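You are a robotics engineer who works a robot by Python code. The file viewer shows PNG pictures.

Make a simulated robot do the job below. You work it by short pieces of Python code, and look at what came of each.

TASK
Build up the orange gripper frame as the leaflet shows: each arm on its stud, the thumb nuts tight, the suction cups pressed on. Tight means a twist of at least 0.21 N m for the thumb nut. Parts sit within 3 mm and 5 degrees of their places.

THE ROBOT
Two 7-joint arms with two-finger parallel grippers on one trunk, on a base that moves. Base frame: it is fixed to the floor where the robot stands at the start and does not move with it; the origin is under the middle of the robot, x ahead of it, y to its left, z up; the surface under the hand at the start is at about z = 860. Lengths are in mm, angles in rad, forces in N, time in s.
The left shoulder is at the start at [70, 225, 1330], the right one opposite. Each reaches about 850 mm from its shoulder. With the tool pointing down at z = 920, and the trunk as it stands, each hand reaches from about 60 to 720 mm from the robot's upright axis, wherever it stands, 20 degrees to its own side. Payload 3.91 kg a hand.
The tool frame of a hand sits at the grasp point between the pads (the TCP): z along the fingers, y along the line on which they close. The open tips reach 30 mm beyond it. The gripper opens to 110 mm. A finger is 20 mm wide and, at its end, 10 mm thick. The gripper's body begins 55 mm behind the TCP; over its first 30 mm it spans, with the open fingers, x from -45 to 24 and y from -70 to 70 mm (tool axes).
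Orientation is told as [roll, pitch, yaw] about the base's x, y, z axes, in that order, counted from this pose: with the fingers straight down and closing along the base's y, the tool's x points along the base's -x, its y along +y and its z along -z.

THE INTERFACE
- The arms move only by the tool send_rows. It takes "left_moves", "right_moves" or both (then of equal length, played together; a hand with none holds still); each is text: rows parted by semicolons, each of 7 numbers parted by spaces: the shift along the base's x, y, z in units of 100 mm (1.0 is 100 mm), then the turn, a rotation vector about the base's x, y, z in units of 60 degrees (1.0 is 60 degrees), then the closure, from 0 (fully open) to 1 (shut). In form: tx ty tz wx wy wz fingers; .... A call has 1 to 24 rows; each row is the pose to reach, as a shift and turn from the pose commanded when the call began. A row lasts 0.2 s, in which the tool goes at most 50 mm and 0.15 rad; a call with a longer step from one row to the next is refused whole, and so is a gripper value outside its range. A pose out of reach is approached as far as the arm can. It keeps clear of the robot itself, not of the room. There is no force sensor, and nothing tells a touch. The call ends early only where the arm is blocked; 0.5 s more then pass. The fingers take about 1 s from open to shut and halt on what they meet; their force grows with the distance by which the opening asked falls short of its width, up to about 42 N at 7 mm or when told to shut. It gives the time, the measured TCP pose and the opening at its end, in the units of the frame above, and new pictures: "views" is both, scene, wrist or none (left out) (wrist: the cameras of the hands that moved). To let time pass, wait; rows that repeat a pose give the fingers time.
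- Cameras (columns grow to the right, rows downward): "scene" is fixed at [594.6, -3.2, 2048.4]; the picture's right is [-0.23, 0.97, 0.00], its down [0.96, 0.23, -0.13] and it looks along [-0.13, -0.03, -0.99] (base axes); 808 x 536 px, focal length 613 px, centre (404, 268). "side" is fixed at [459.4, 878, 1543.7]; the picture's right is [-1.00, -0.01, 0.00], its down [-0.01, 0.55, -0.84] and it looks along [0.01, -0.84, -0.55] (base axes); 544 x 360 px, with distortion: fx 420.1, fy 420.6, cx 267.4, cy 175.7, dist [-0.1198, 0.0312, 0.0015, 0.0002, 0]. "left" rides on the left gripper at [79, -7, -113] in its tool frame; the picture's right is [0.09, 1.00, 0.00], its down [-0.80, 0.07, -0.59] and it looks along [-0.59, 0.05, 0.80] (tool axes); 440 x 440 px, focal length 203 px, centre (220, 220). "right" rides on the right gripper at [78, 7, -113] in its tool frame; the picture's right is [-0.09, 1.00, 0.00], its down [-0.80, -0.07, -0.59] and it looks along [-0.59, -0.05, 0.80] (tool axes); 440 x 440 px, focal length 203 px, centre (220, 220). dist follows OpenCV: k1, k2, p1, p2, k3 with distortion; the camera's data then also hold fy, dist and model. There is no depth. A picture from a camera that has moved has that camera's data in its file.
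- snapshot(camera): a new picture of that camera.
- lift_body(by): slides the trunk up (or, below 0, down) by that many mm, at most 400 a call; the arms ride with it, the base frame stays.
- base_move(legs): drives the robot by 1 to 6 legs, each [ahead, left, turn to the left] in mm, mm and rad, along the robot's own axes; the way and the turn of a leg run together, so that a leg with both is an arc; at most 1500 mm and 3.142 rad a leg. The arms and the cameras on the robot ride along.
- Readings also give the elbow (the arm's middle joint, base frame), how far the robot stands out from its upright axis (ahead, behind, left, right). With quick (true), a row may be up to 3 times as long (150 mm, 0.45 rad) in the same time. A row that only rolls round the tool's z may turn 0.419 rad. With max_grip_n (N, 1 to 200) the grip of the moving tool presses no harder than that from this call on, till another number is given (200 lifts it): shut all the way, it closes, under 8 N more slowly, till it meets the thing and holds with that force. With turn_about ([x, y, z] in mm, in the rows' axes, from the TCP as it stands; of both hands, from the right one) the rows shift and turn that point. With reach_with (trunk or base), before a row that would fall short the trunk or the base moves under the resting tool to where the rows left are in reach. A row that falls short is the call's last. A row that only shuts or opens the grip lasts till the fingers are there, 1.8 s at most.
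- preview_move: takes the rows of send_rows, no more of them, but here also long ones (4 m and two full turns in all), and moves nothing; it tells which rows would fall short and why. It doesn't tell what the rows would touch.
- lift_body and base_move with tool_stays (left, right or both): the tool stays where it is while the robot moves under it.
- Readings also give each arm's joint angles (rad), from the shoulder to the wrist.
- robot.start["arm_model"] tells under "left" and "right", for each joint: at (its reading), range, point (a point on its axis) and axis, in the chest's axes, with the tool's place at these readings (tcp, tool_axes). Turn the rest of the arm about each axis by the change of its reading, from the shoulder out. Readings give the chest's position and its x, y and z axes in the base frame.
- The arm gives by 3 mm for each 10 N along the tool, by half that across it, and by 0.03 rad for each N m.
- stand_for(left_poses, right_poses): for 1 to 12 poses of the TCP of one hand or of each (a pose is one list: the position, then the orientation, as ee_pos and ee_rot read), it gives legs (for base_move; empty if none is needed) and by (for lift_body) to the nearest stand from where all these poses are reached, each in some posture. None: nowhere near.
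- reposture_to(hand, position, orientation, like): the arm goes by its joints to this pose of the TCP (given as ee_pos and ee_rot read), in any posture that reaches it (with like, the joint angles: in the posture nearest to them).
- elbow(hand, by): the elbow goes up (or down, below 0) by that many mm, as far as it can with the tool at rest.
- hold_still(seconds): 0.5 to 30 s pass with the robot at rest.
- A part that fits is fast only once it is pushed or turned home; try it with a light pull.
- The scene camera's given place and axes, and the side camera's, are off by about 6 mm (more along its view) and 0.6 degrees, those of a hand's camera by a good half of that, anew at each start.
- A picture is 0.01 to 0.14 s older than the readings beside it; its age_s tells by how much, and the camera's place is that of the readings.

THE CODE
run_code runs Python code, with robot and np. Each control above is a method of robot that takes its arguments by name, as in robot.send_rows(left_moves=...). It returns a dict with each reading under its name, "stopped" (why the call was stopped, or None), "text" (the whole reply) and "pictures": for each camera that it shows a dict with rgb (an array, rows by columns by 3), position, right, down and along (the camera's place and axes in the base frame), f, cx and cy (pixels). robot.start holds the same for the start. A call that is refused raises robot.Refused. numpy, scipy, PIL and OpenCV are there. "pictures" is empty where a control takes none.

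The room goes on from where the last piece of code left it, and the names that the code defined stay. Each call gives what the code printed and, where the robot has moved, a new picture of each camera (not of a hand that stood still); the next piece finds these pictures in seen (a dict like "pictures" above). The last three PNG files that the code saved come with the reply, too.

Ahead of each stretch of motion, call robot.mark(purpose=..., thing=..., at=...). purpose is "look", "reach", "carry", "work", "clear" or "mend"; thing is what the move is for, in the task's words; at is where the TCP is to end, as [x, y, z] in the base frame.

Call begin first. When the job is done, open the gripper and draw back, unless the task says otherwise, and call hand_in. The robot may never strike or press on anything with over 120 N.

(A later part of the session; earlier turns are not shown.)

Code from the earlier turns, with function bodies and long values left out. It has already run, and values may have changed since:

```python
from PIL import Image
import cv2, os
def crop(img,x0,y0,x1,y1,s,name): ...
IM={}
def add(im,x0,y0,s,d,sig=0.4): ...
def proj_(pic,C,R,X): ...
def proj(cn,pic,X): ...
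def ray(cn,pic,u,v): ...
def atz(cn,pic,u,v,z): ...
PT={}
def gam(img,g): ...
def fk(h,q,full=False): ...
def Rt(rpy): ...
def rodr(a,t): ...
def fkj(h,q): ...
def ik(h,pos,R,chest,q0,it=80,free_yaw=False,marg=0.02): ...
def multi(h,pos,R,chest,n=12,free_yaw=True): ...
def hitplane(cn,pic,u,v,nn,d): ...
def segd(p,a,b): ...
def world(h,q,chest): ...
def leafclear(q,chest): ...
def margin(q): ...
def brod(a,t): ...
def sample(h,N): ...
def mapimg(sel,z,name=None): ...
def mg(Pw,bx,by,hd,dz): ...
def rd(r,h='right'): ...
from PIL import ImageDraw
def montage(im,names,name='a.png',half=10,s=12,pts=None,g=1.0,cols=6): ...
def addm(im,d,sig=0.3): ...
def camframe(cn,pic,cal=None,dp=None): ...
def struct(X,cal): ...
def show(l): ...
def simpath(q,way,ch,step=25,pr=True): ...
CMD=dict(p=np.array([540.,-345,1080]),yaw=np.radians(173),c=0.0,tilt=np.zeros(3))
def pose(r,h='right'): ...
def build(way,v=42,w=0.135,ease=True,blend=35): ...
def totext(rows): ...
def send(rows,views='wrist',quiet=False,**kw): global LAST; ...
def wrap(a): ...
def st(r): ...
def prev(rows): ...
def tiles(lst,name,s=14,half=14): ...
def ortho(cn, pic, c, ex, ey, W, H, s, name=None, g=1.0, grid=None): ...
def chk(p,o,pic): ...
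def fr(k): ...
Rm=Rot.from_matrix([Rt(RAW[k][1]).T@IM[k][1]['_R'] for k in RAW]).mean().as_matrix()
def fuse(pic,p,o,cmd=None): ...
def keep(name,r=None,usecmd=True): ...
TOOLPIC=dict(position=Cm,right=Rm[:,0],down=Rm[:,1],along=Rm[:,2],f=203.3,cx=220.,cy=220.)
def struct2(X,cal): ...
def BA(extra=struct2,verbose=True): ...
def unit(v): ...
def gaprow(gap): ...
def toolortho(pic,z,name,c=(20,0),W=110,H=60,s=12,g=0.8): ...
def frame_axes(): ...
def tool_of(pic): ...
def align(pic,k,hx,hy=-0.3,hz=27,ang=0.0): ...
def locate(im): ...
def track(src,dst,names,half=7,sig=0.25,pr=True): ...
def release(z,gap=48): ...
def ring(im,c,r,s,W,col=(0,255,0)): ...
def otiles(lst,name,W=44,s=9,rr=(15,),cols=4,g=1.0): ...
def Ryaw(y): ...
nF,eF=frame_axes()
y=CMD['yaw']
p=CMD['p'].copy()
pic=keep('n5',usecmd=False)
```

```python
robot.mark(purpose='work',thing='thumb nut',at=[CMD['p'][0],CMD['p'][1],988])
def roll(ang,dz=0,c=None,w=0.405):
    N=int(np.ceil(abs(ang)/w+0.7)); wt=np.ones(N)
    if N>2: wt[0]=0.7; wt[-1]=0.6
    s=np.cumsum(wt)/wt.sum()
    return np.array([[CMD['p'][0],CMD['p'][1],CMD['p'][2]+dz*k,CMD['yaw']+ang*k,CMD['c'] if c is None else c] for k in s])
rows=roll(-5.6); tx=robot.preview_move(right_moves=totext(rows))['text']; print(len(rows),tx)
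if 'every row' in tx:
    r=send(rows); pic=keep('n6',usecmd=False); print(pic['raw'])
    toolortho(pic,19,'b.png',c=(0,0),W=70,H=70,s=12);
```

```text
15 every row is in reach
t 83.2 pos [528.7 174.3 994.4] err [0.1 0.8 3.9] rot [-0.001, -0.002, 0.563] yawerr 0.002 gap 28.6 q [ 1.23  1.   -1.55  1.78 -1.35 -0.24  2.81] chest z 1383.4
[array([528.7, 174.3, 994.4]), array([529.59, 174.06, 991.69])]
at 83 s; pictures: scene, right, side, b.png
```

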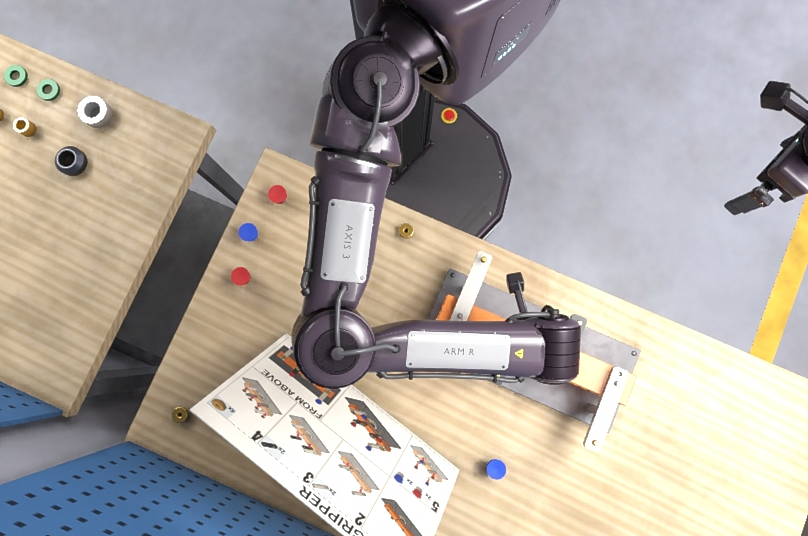

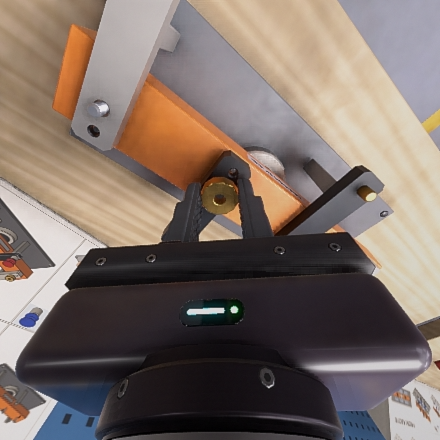

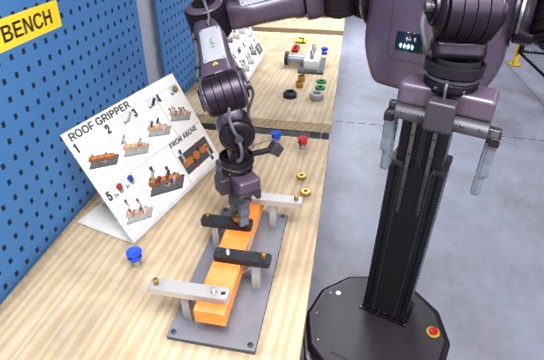

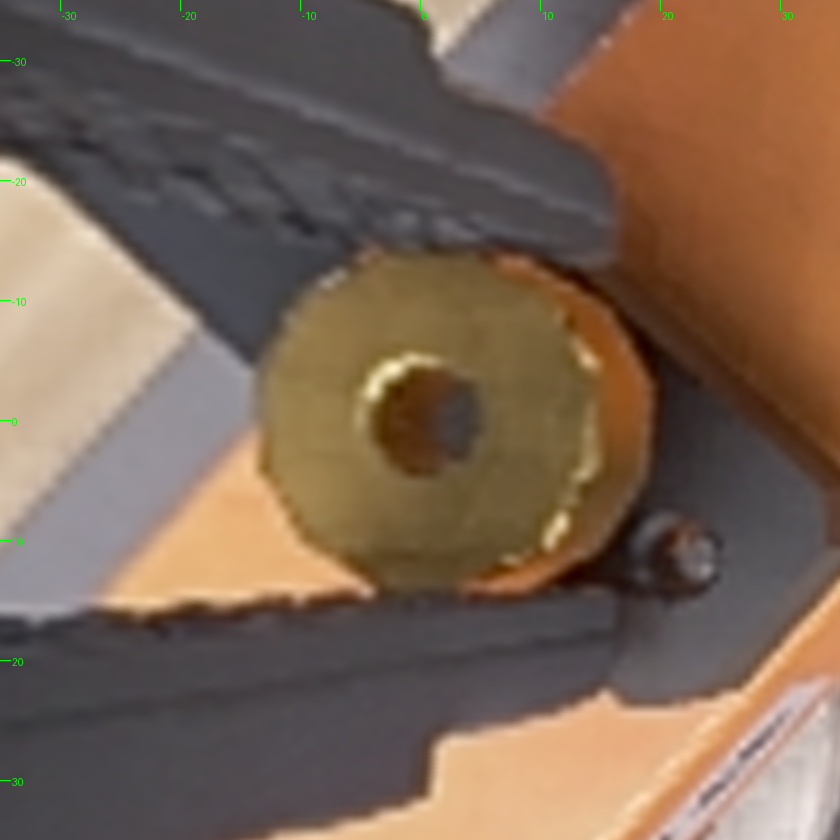

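```python
nF,eF=frame_axes()
for k,L,sg in (('1',110,-1),('2',72,1),('3',72,-1),('4',110,1)):
    PT['K'+k]=PT['S'+k]+sg*L*nF; PT['K'+k][2]=965.2
    PT['H'+k]=PT['P'+k].copy(); PT['H'+k][2]=953.7
montage('n3','K1 K3 K4 H1 H2 H3'.split(),'a.png',half=20,s=7,cols=6)
montage('n6','S1 H1 O1 O2 K3 b3 b2'.split(),'b.png',half=20,s=7,cols=7)
montage('n5','K1 K3 K4 H1 H2 H3'.split(),'c.png',half=20,s=7,cols=6)
```

```text
at 83 s; pictures: a.png, b.png, c.png
```

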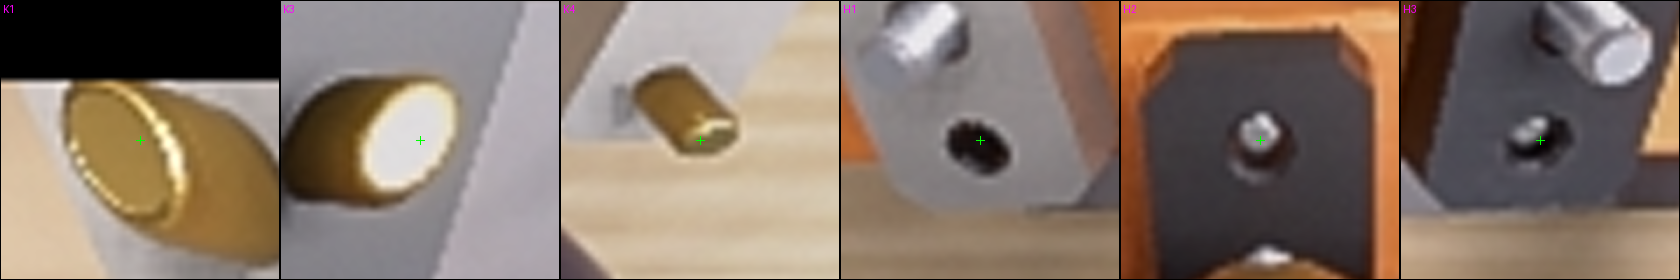

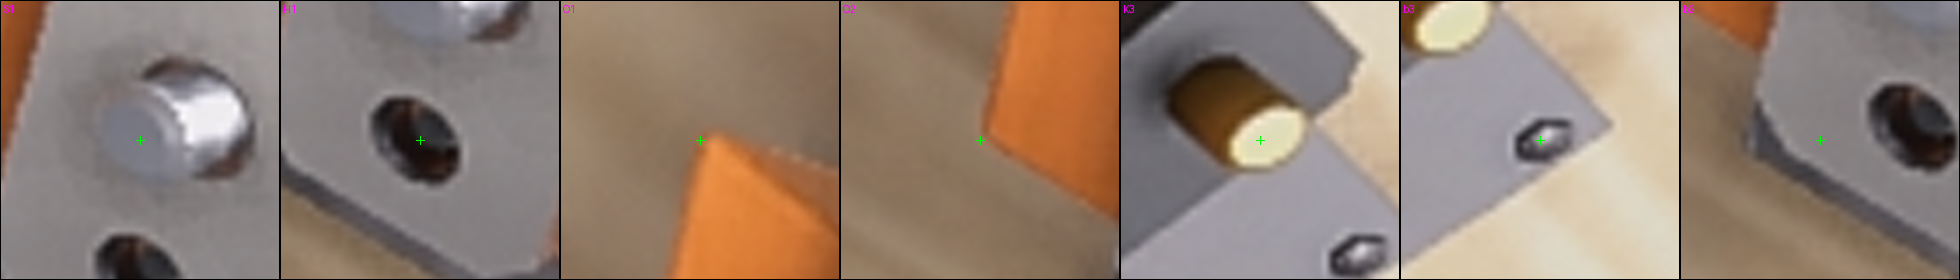

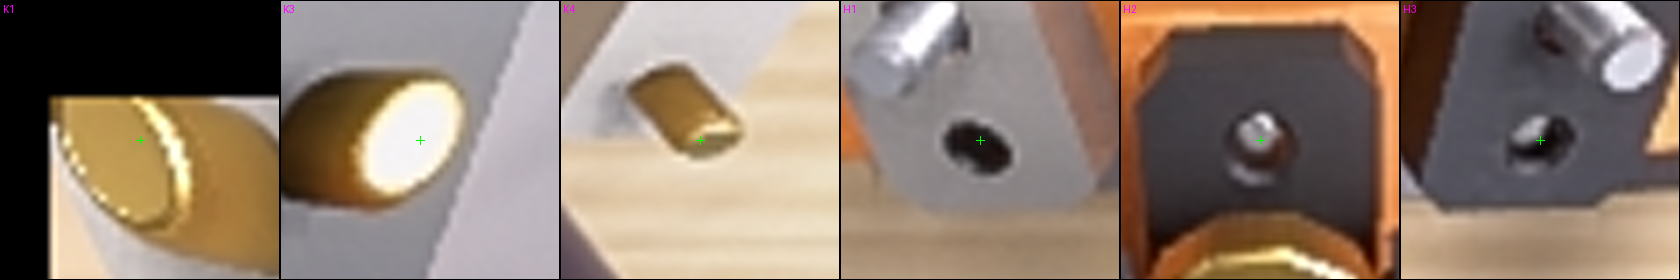

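```python
addm('n3',dict(K1=(120,149),K3=(408,137),K4=(709,137),H1=(978,146),H3=(1539,142)),0.25)
addm('n5',dict(K1=(116,152),K3=(411,137),K4=(712,139),H1=(978,147),H3=(1540,142)),0.25)
addm('n6',dict(S1=(135,132),H1=(416,140),O1=(710,131),O2=(985,136),K3=(1268,137),b3=(1543,139)),0.25)
BA(); show('K1 K3 K4 H1 H3 S2')
for k in ('n3','n4','n5','n6'): print(k,tool_of(IM[k][1])[0])
```

```text
right cal [ 0.19  0.65 -4.52] [ 0.12 -0.    0.  ] sd [0.22 0.57 0.74] [0.07 0.05 0.04]
h12 rms 0.2 dp [-0.08 -0.07 -0.58] [ 0.16 -0.32  1.38] []
n3 rms 0.14 dp [0.66 0.57 0.2 ] [-0.26  0.8  -0.55] []
n4 rms 0.17 dp [-0.43 -0.03  0.31] [ 0.13 -0.42 -1.17] []
n5 rms 0.17 dp [ 0.29 -0.4   0.13] [ 0.34  0.02 -2.13] []
n6 rms 0.34 dp [-0.16  0.33  0.1 ] [ 0.03 -0.28 -0.83] [('S1', [1.0, 0.0])]
K1 [404.7, 93.6, 967.1]; K3 [474.6, 282.1, 967.8]; K4 [667.4, 350.3, 968.2]; H1 [530.6, 72.3, 954.3]; H3 [564.3, 269.1, 953.8]; S2 [529.4, 174.0, 965.3]
n3 [ 532.02  174.63 1004.71]
n4 [529.67 173.81 995.24]
n5 [529.94 173.67 993.67]
n6 [529.52 174.15 993.17]
at 83 s; pictures: none, as the robot has not moved
```

```python
A330=np.radians(330)
def row(z=None,gap=None):
    return np.r_[CMD['p'][:2],CMD['p'][2] if z is None else z,CMD['yaw'],CMD['c'] if gap is None else 1-gap/110.]
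def regrip(z,back=A330,gap=39):
    r0=row(z); r1=row(z,gap); rr=roll(back,c=r1[4]); rr[:,2]=z; r2=rr[-1].copy(); r2[4]=1
    rows=np.vstack(([r0] if abs(z-CMD['p'][2])>0.3 else [])+[r1,rr,r2])
    tx=robot.preview_move(right_moves=totext(rows))['text']
    if 'every row' not in tx: print(tx); raise RuntimeError('short')
    return send(rows)
CMD0=CMD['p'].copy()
r=regrip(993); pic=keep('n7',usecmd=False); print(pic['raw'])
toolortho(pic,19,'a.png',c=(0,0),W=70,H=70,s=10)
rows=roll(-A330); rows[:,2]=np.linspace(991,990,len(rows)); rows=np.vstack([row(991),rows])
try:
    r=send(rows)
except robot.Refused as ex:
    print('refused',ex); rows[:,2]=990.3; r=send(rows)
pic=keep('n8',usecmd=False); print(pic['raw'])
track('n6','n8','S1 H1 O1 O2 K3 b3'.split()); locate('n8'); print(tool_of(pic)[0])
toolortho(pic,19,'b.png',c=(0,0),W=70,H=70,s=10);
```

```text
t 88.5 pos [528.1 173.7 993.7] err [-0.5  0.2  0.7] rot [-0.004, 0.0, 0.034] yawerr -0.003 gap 28.6 q [ 1.68  0.92 -2.15  1.83 -1.08 -0.06 -2.83] chest z 1385.8
[array([528.1, 173.7, 993.7]), array([528.27, 173.02, 992.57])]
t 92.2 pos [529.8 173.3 993.7] err [ 1.2 -0.2  3.7] rot [-0.002, 0.001, 0.559] yawerr -0.002 gap 28.6 q [ 1.24  1.   -1.56  1.78 -1.34 -0.23  2.81] chest z 1383.4
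[array([529.8, 173.3, 993.7]), array([529.47, 174.19, 991.77])]
[('S1', [0.43, 0.02], 0.97), ('H1', [0.35, 0.07], 0.99), ('O1', [0.46, 0.12], 0.99), ('O2', [0.31, 0.14], 0.99), ('K3', [0.67, -0.33], 0.99), ('b3', [0.91, -0.54], 0.97)]
dp [ 0.28 -0.16 -0.54] [ 0.34  0.54 -0.76] rms 0.36 [('S1', [1.1, -0.0])]
[529.04 173.84 993.05]
at 92 s; pictures: scene, side, a.png, b.png
```

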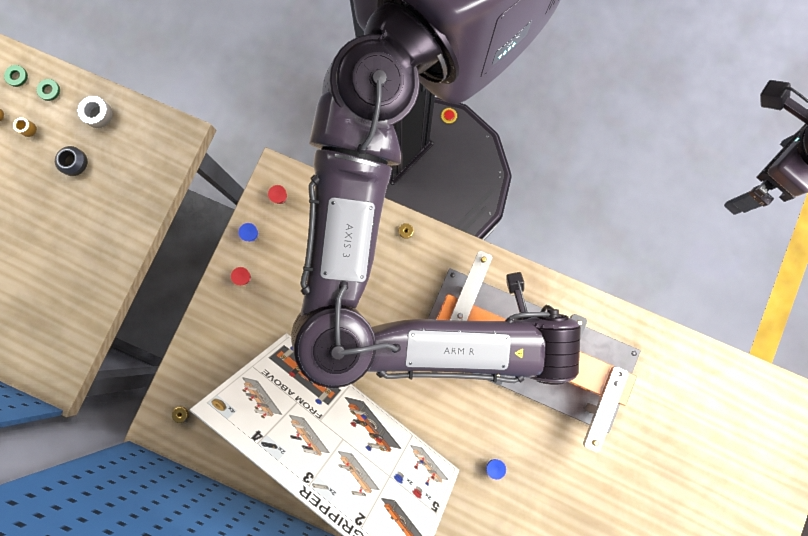

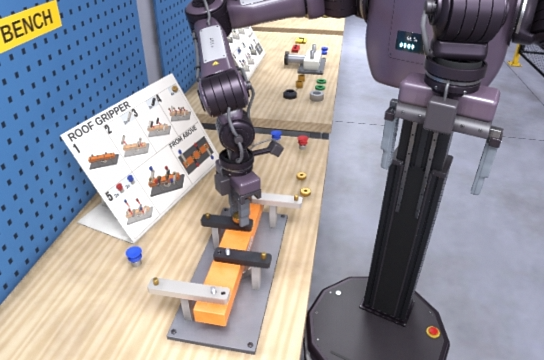

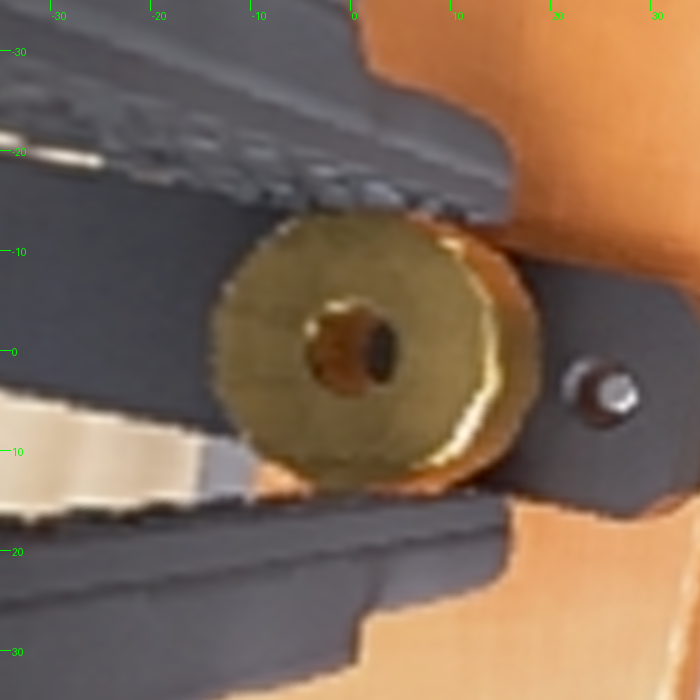

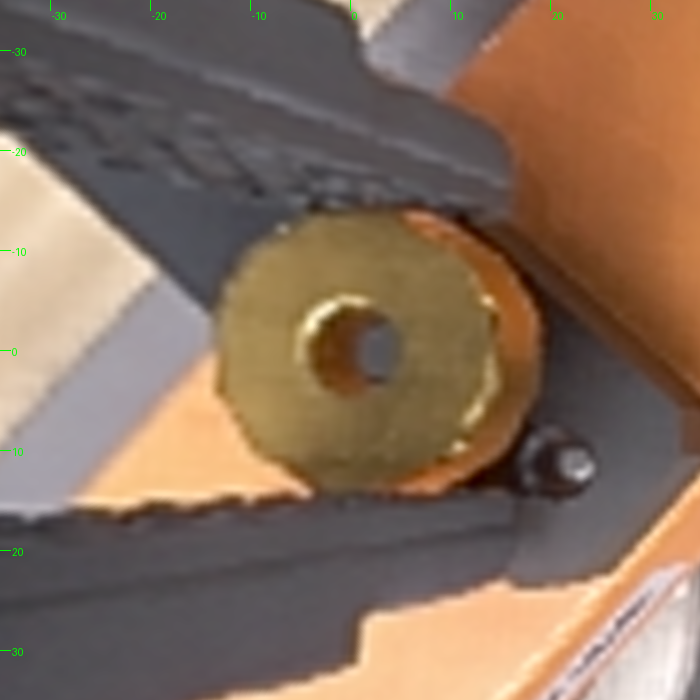

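```python
def ttile(k,z=19,c=(8,3),W=40,H=30,s=16,g=0.8):
    tp=dict(TOOLPIC); tp['rgb']=IM[k][1]['rgb']
    im=Image.fromarray(ortho('right',tp,[c[0],c[1],z],[1,0,0],[0,1,0],W,H,s,None,g)); d=ImageDraw.Draw(im)
    for x in range(-20,40,2):
        X=(x-c[0]+W/2)*s; d.line([X,0,X,6 if x%10 else 14],fill=(0,255,0))
    d.text((3,20),k,fill=(255,0,255)); return np.array(im)
Image.fromarray(np.vstack([np.hstack([ttile('n5'),ttile('n7')]),np.hstack([ttile('n6'),ttile('n8')])])).save('a.png')
a=IM['n6'][1]['rgb'].astype(np.float32).mean(2); b=IM['n8'][1]['rgb'].astype(np.float32).mean(2)
def shift(a,b,u,v,h):
    A=a[v-h:v+h,u-h:u+h]; W=np.array([[1,0,u-h],[0,1,v-h]],np.float32)
    try:
        cc,W=cv2.findTransformECC(A,b,W,cv2.MOTION_TRANSLATION,(3,100,1e-6),None,1); return (W[:,2]-[u-h,v-h]).round(2),round(cc,3)
    except Exception as ex: return None
for nme,u_,v_,h_ in [('screw',151,258,8),('screw2',279,250,8),('nut hole',219,199,8),('nut',219,196,14),('pin',234,174,7),('S1',100,108,12),('H1',93,130,10),('K3',366,192,12),('O1',72,26,10)]: print(nme,shift(a,b,u_,v_,h_))
crop(seen['side']['rgb'],195,190,275,245,14,'b.png')
```

```text
screw (array([-0.04, -0.02]), 0.996)
screw2 (array([0.01, 0.  ]), 0.992)
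nut hole (array([0.07, 0.01]), 0.972)
nut (array([0.17, 0.1 ]), 0.888)
pin (array([0.09, 0.43]), 0.91)
S1 (array([0.34, 1.63]), 0.973)
H1 (array([0.36, 1.52]), 0.985)
K3 (array([0.01, 0.31]), 0.994)
O1 (array([0.24, 2.49]), 0.952)
at 92 s; pictures: a.png, b.png
```

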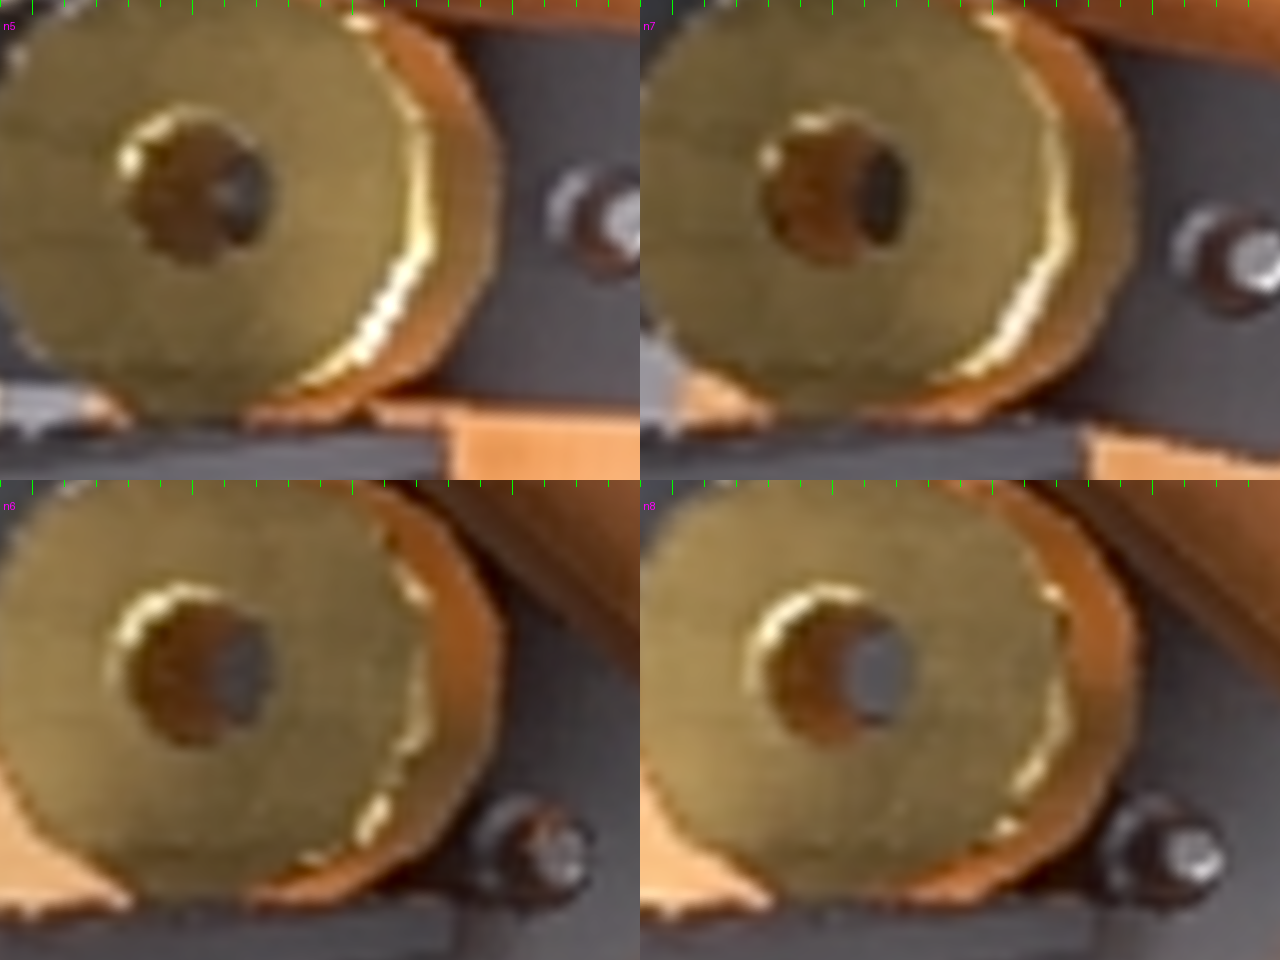

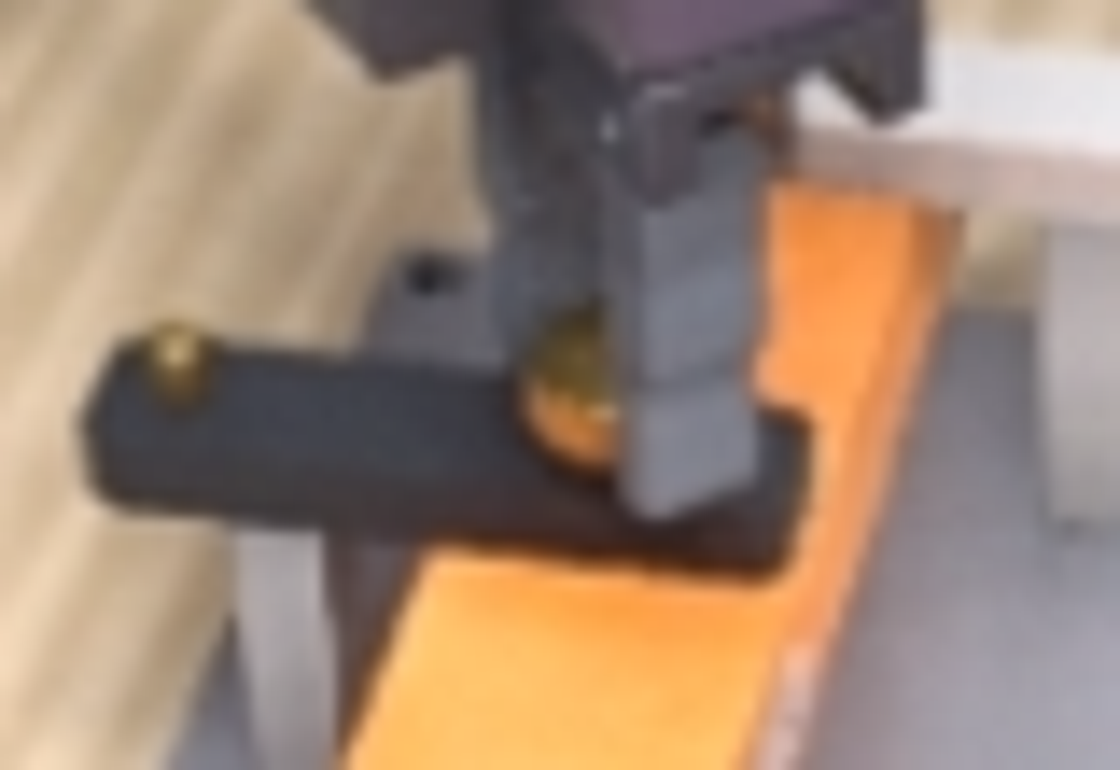

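```python
def stroke(ang,press=0.0,w=0.405):
    rows=roll(-ang,dz=-1.25*ang/(2*np.pi)-press,w=w); return send(rows)
for i,z in enumerate((992.0,990.9)):
    regrip(z); stroke(A330,press=0.5); keep('n%d'%(9+i),usecmd=False)
Image.fromarray(np.vstack([np.hstack([ttile('n6'),ttile('n8')]),np.hstack([ttile('n9'),ttile('n10')])])).save('a.png')
```

```text
t 97.4 pos [529.6 173.4 993.5] err [ 1.  -0.1  1.5] rot [0.0, 0.0, 0.04] yawerr 0.003 gap 28.6 q [ 1.68  0.92 -2.16  1.83 -1.07 -0.06 -2.83] chest z 1385.3
t 100.8 pos [529.5 173.5 990.7] err [ 0.9 -0.   0.3] rot [-0.002, 0.005, 0.558] yawerr -0.003 gap 28.6 q [ 1.2   0.99 -1.52  1.77 -1.35 -0.25  2.8 ] chest z 1385.9
t 106.1 pos [529.  173.7 990.5] err [ 0.4  0.2 -0.4] rot [-0.002, 0.003, 0.035] yawerr -0.002 gap 28.6 q [ 1.68  0.92 -2.15  1.83 -1.08 -0.06 -2.83] chest z 1383.5
t 109.6 pos [529.3 174.4 989.7] err [0.7 0.9 0.4] rot [-0.005, 0.004, 0.561] yawerr -0.000 gap 28.6 q [ 1.21  0.99 -1.54  1.77 -1.34 -0.24  2.8 ] chest z 1384.2
at 110 s; pictures: scene, side, a.png
```

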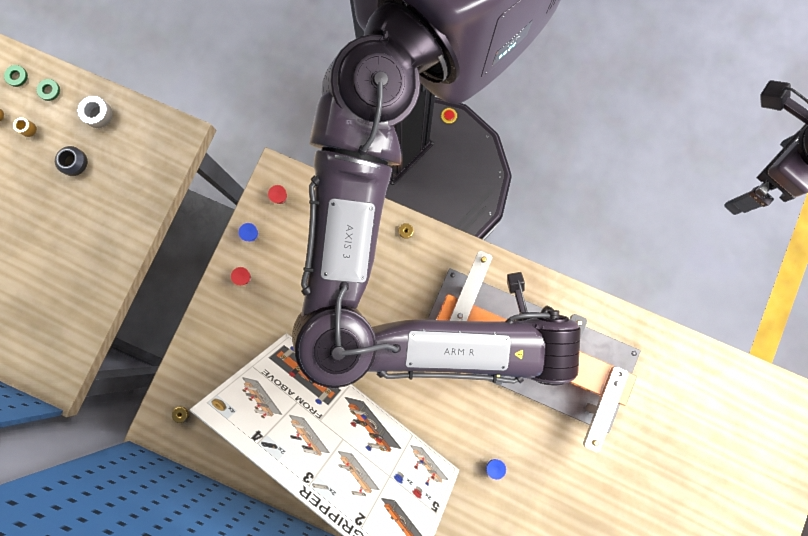

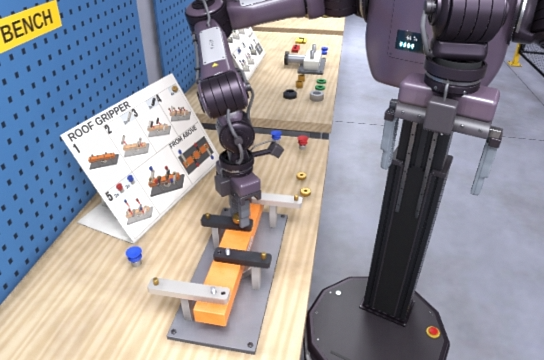

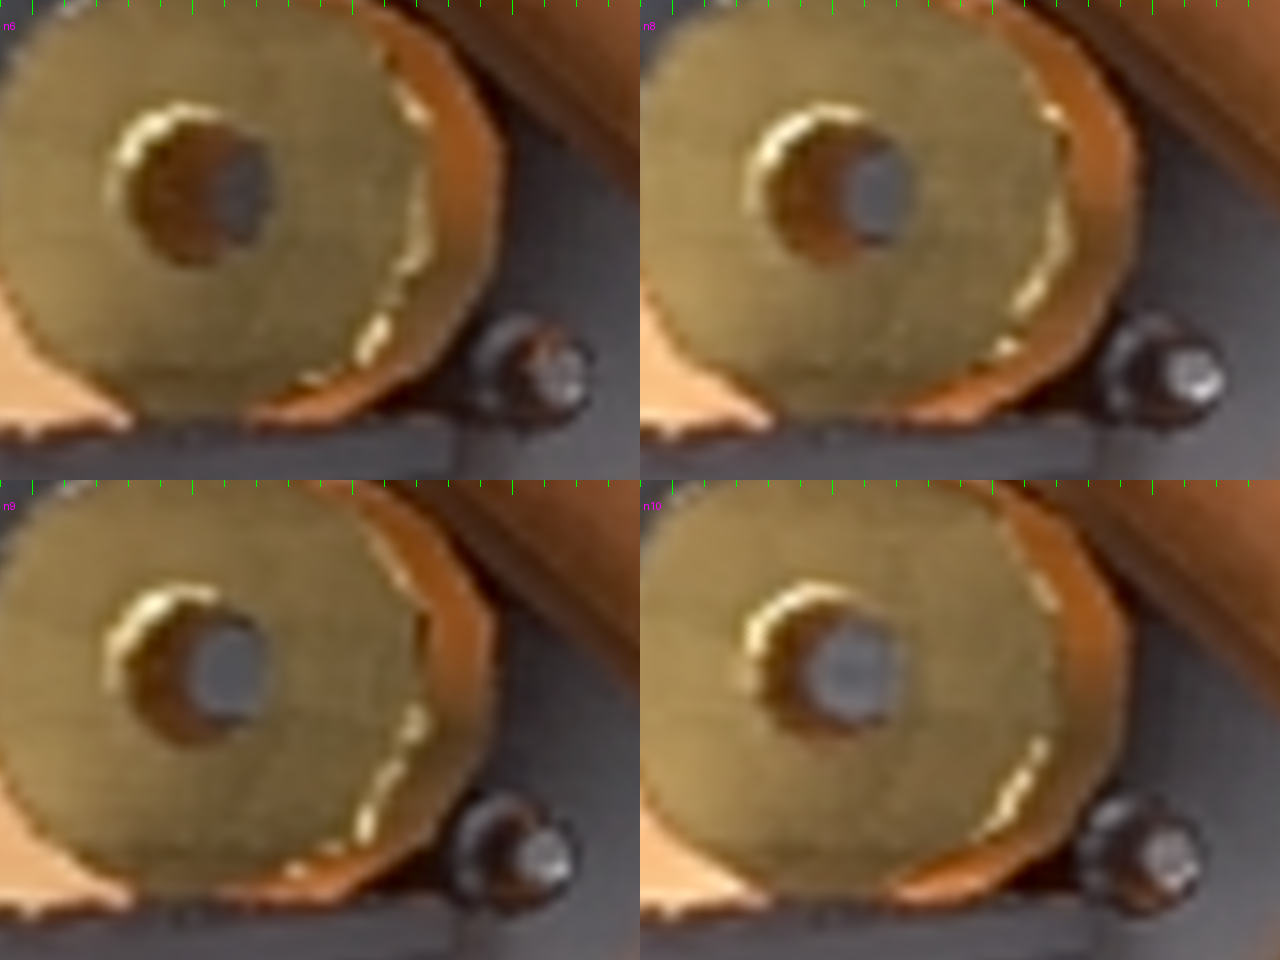

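```python
def yawlag(r,pic):
    Rc=np.array([r['pictures']['right'][k] for k in('right','down','along')]).T@Rm.T
    y2=np.arctan2(-Rc[1,0],-Rc[0,0]); return np.array([wrap(r['right_ee_rot'][2]-CMD['yaw']),wrap(y2-CMD['yaw'])])
r=regrip(989.6); keep('m0',usecmd=False); print(yawlag(r,None))
T=[ttile('m0',c=(0,0),W=40,H=40,s=10)]
for i in range(3):
    r=stroke(A330/3,press=0.1); keep('m%d'%(i+1),usecmd=False); lag=yawlag(r,None); print(lag*1000); T.append(ttile('m%d'%(i+1),c=(0,0),W=40,H=40,s=10))
    if lag.mean()>0.006: break
Image.fromarray(np.hstack(T)).save('a.png')
```

```text
t 114.8 pos [529.1 173.8 988.7] err [ 0.5  0.3 -0.9] rot [0.001, 0.0, 0.035] yawerr -0.002 gap 28.6 q [ 1.69  0.92 -2.17  1.83 -1.06 -0.05 -2.83] chest z 1383.5
[-0. -0.]
t 116.6 pos [529.6 174.1 988.4] err [ 1.   0.6 -0.7] rot [-0.001, 0.0, -1.886] yawerr -0.004 gap 28.6 q [ 1.49  0.97 -1.91  1.79 -1.18 -0.14 -0.97] chest z 1387.5
[-3.55 -1.3 ]
t 119.0 pos [529.2 174.  988.9] err [0.6 0.5 0.3] rot [0.002, -0.006, 2.488] yawerr 0.007 gap 28.8 q [ 1.33  1.   -1.7   1.78 -1.26 -0.2   0.9 ] chest z 1387.0
[ 7.13 10.06]
at 119 s; pictures: scene, right, side, a.png
```

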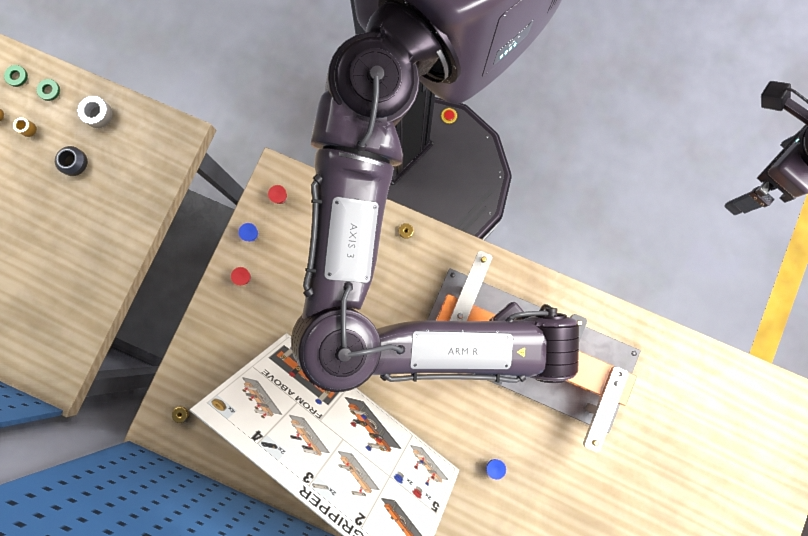

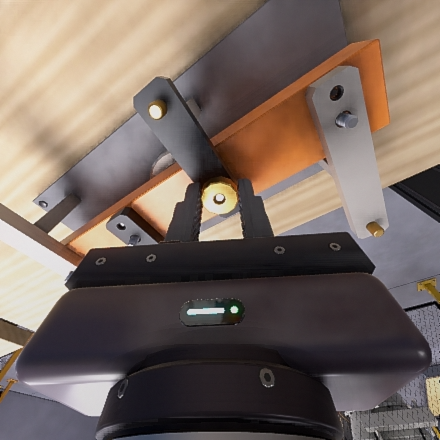

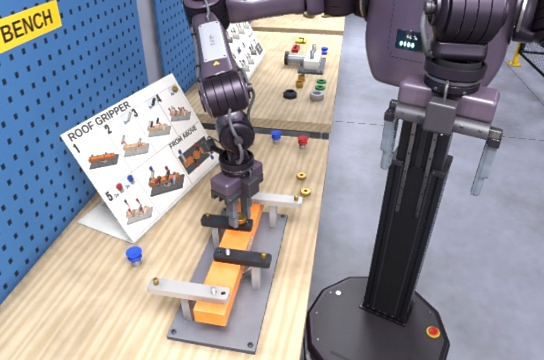

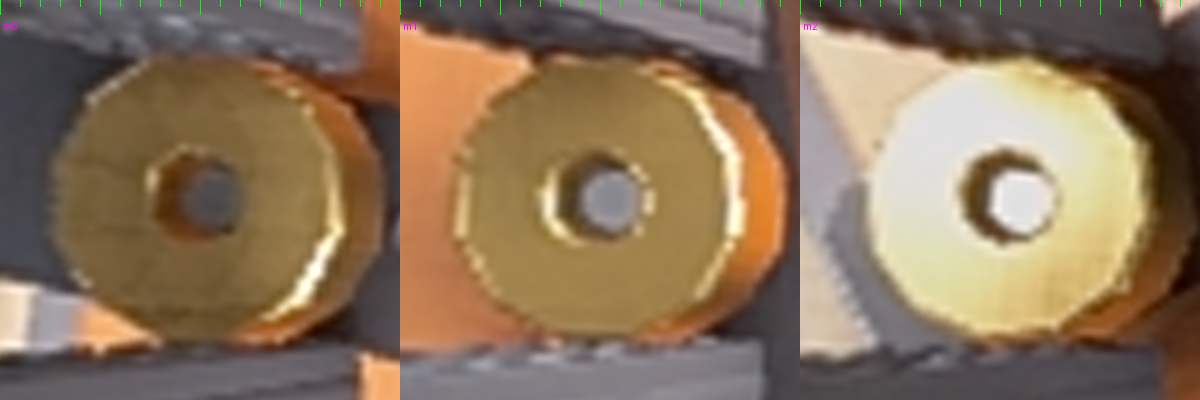

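```python
rows=np.vstack([row(),roll(-np.radians(28),w=0.14)])
r=send(rows,max_grip_n=28); keep('m3',usecmd=False); print(yawlag(r,None)*1000)
Image.fromarray(np.hstack([ttile(k,c=(0,0),W=40,H=40,s=12,g=1.2) for k in ('m2','m3')])).save('a.png')
```

```text
t 120.5 pos [529.5 173.6 988.8] err [0.9 0.1 0.2] rot [0.0, 0.001, 2.004] yawerr 0.012 gap 28.6 q [ 1.28  1.   -1.64  1.78 -1.29 -0.22  1.37] chest z 1387.6
[11.82 13.01]
at 121 s; pictures: scene, right, side, a.png
```

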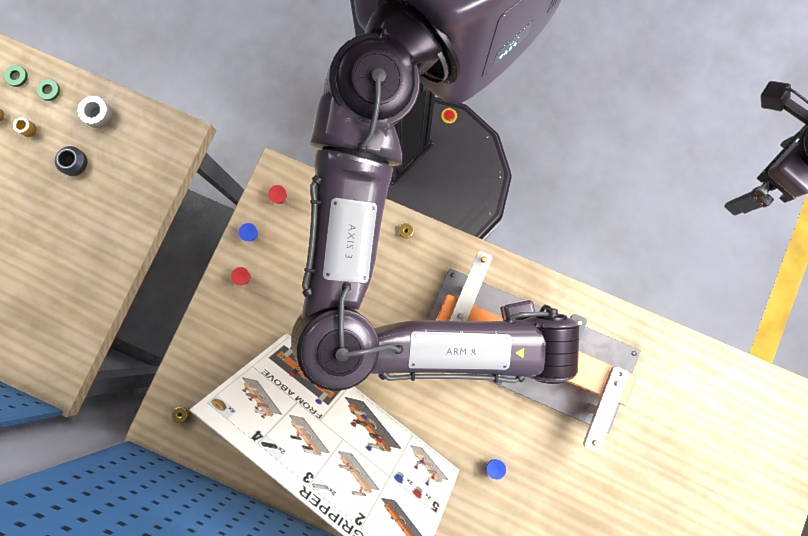

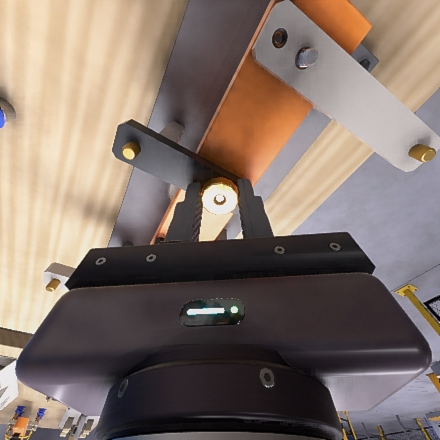

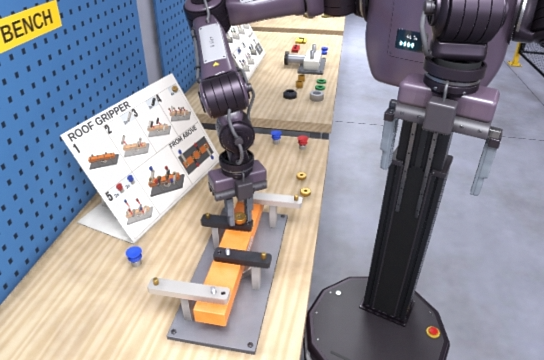

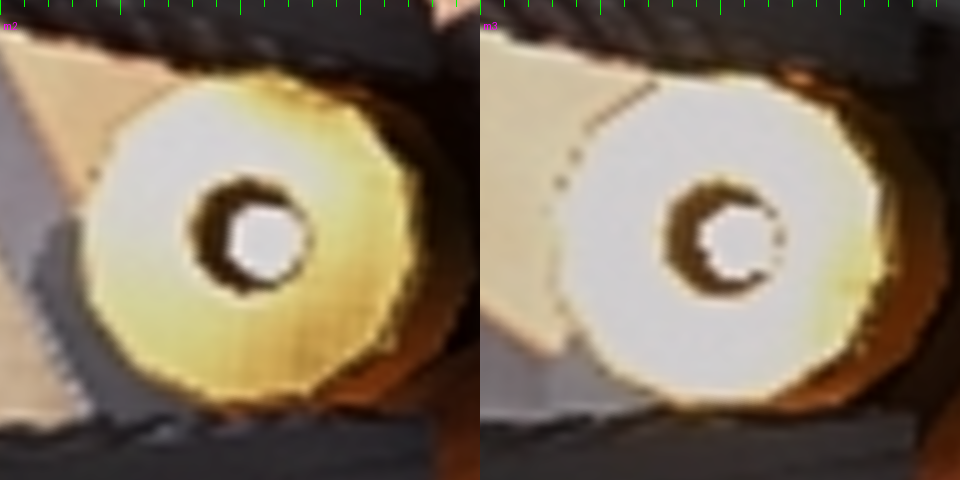

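```python
def tryrun(rows,**kw):
    tx=robot.preview_move(right_moves=totext(rows[:24]))['text']; print(len(rows),tx)
    if 'every row' not in tx: raise RuntimeError('short')
    return send(rows,**kw)
robot.mark(purpose='clear',thing='thumb nut',at=[CMD['p'][0],CMD['p'][1],1015])
print(np.degrees(CMD['yaw']))
send([row(gap=48)],views='none'); p=CMD['p'].copy(); y0=CMD['yaw']
g=PT['N2']; yawN=np.radians(222)
robot.mark(purpose='reach',thing='thumb nut',at=[g[0],g[1],890])
rows=build([(p[0],p[1],1016,y0+0.05),(490,10,1010,np.radians(170)),(410,-50,945,np.radians(208)),(g[0],g[1],920,yawN)],blend=18,v=46,w=0.145)
r=tryrun(rows); pic=keep('q1'); print(pic['raw'])
toolortho(pic,pic['pT'][2]-871.1,'a.png',c=(0,0),W=70,H=70,s=14);
```

```text
114.14363472673907
t 121.9 pos [528.6 172.8 987.8] err [-0.  -0.7 -0.8] rot [0.0, -0.003, 1.991] yawerr -0.001 gap 47.6 q [ 1.34  1.   -1.7   1.79 -1.28 -0.2   1.4 ] chest z 1383.7
15 every row is in reach
t 125.4 pos [368.2 -60.6 919.2] err [-0.7 -1.5 -0.8] rot [0.001, 0.001, -2.407] yawerr 0.002 gap 47.6 q [ 0.95  1.35 -2.09  2.37 -0.67 -0.82 -0.61] chest z 1385.3
[array([368.2, -60.6, 919.2]), array([367.85, -60.37, 920.7 ]), array([368.9 , -59.14, 920.  ])]
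at 125 s; pictures: scene, right, side, a.png
```

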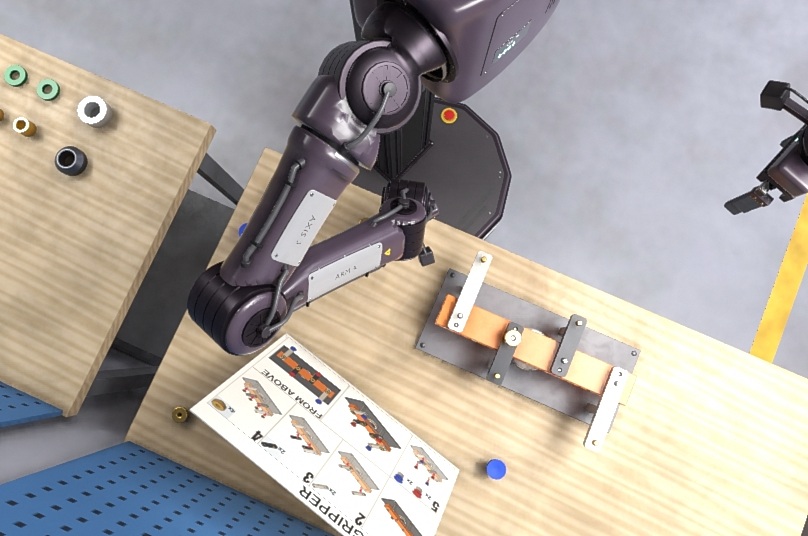

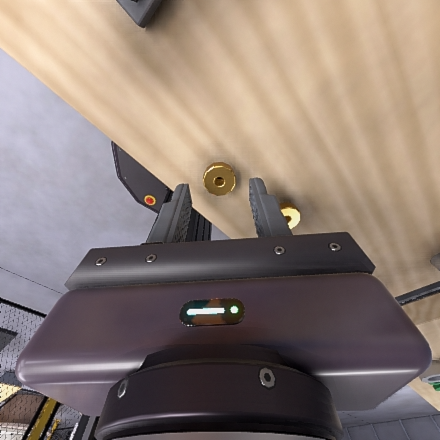

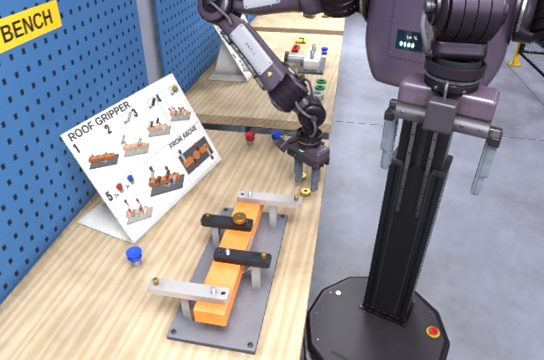

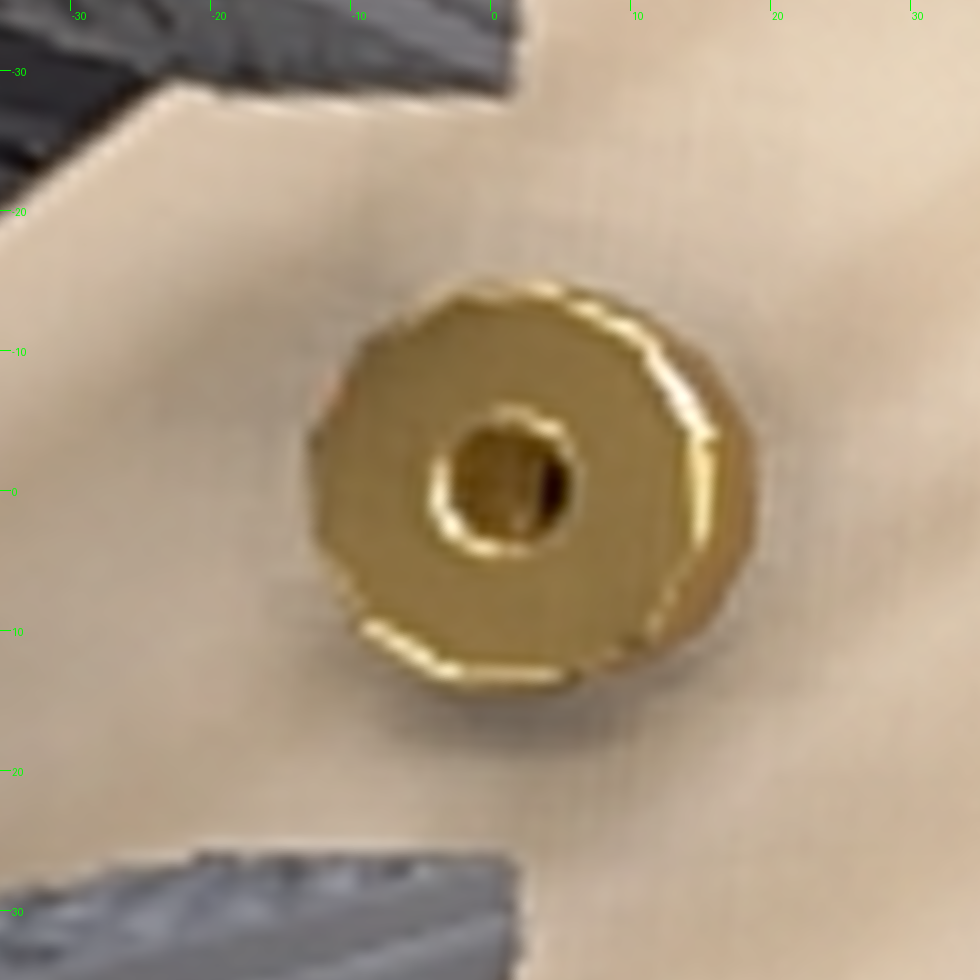

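```python
def pick(dx,dy,z,grip):
    d=Ryaw(CMD['yaw'])@np.array([dx,dy,0]); p=CMD['p']+[d[0],d[1],0]
    rows=build([(p[0],p[1],z)],v=22); rows=np.vstack([rows,np.r_[rows[-1,:4],1]])
    return tryrun(rows,max_grip_n=grip)
r=pick(1.1,-0.5,890.3,28); pic=keep('q2'); print(pic['raw'])
toolortho(pic,pic['pT'][2]-871.1,'a.png',c=(0,0),W=70,H=70,s=14); print(pic['pT'])
```

```text
4 every row is in reach
t 127.7 pos [369.  -57.5 891.1] err [-0.4  0.5  0.8] rot [0.006, -0.001, -2.408] yawerr 0.001 gap 28.7 q [ 0.9   1.28 -2.1   2.27 -0.57 -0.81 -0.66] chest z 1385.3
[array([369. , -57.5, 891.1]), array([368.34, -58.43, 892.1 ]), array([369.38, -58.03, 890.3 ])]
[368.91 -57.99 891.17]
at 128 s; pictures: scene, right, side, a.png
```

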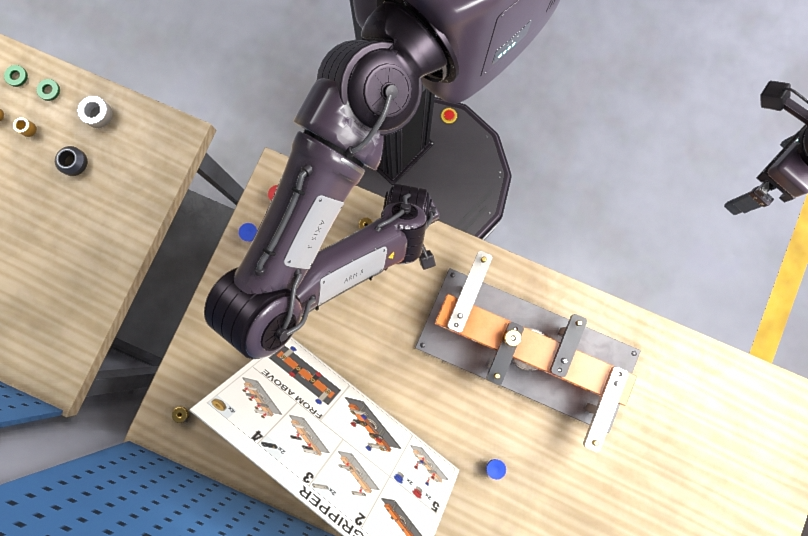

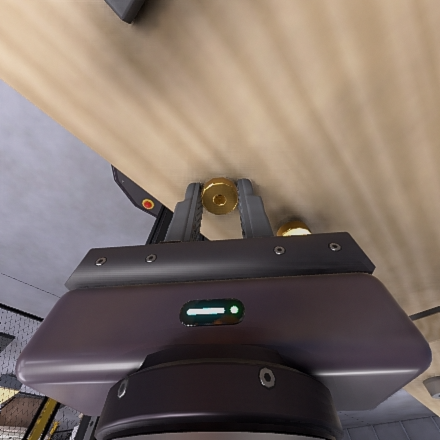

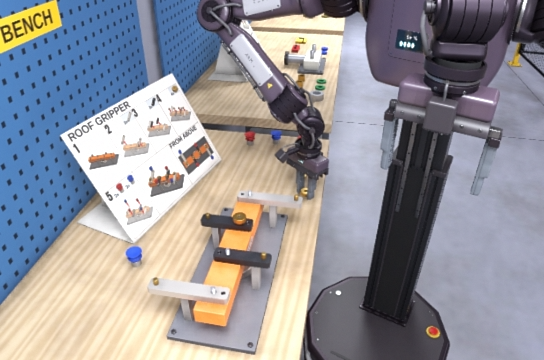

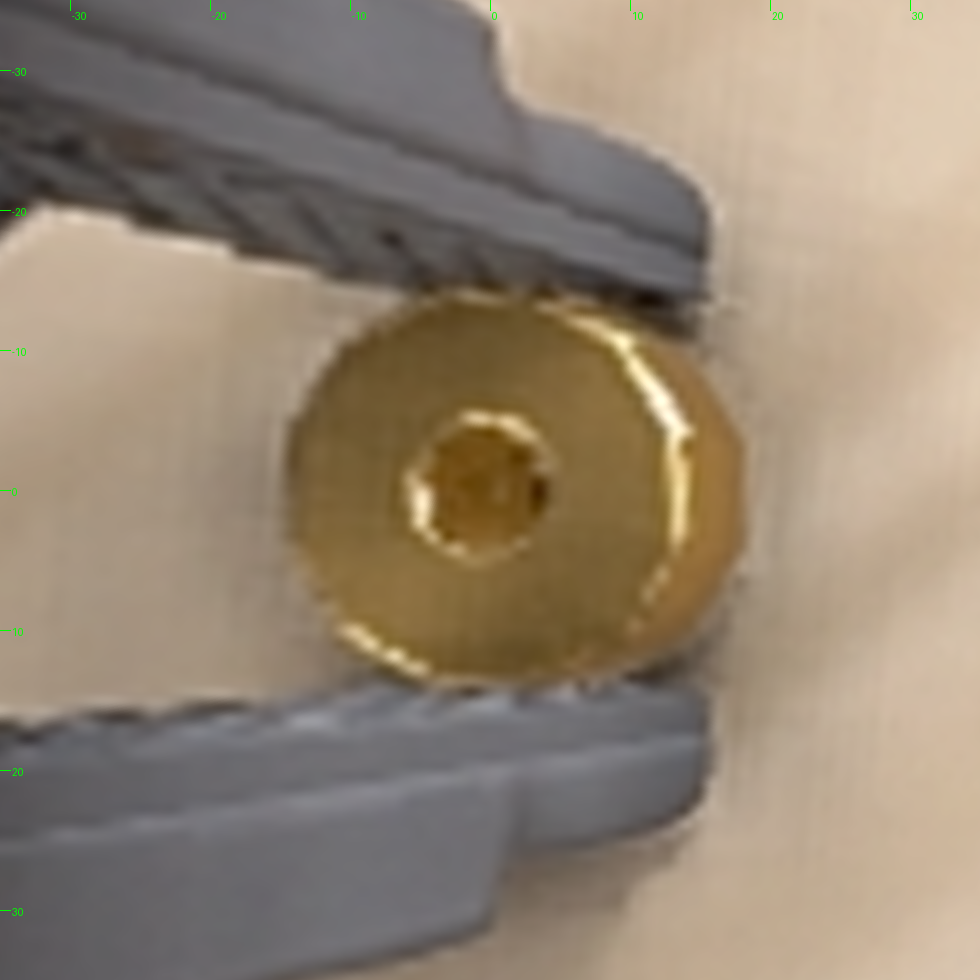

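```python
noff=np.array([-0.45,-0.15,0]); yS=np.radians(358); t=PT['S3']-Ryaw(yS)@noff-np.array([0.8,0,0])
robot.mark(purpose='carry',thing='thumb nut',at=[t[0],t[1],995])
p=CMD['p'].copy()
rows=build([(p[0]+3,p[1],925),(490,-15,1016,np.radians(268)),(t[0]-5,t[1]-30,1016,np.radians(351)),(t[0],t[1],1005,yS)],blend=40,w=0.145)
r=tryrun(rows); pic=keep('q3'); print(pic['raw'])
montage('q3','S4 P3 H3 H4 H2 K3 K1 O3 O4 b3'.split(),half=20,s=7,cols=5)
toolortho(pic,20.1,'b.png',c=(0,0),W=70,H=70,s=12);
```

```text
19 every row is in reach
t 132.0 pos [ 545.3  272.4 1006.7] err [ 0.2 -0.   1.7] rot [-0.001, 0.003, -0.039] yawerr -0.004 gap 28.7 q [ 1.57  0.68 -1.95  1.44 -1.19  0.04 -2.85] chest z 1385.9
[array([ 545.3,  272.4, 1006.7]), array([ 544.5 ,  270.9 , 1005.44]), array([ 545.06,  272.41, 1005.  ])]
at 132 s; pictures: scene, right, side, a.png, b.png
```

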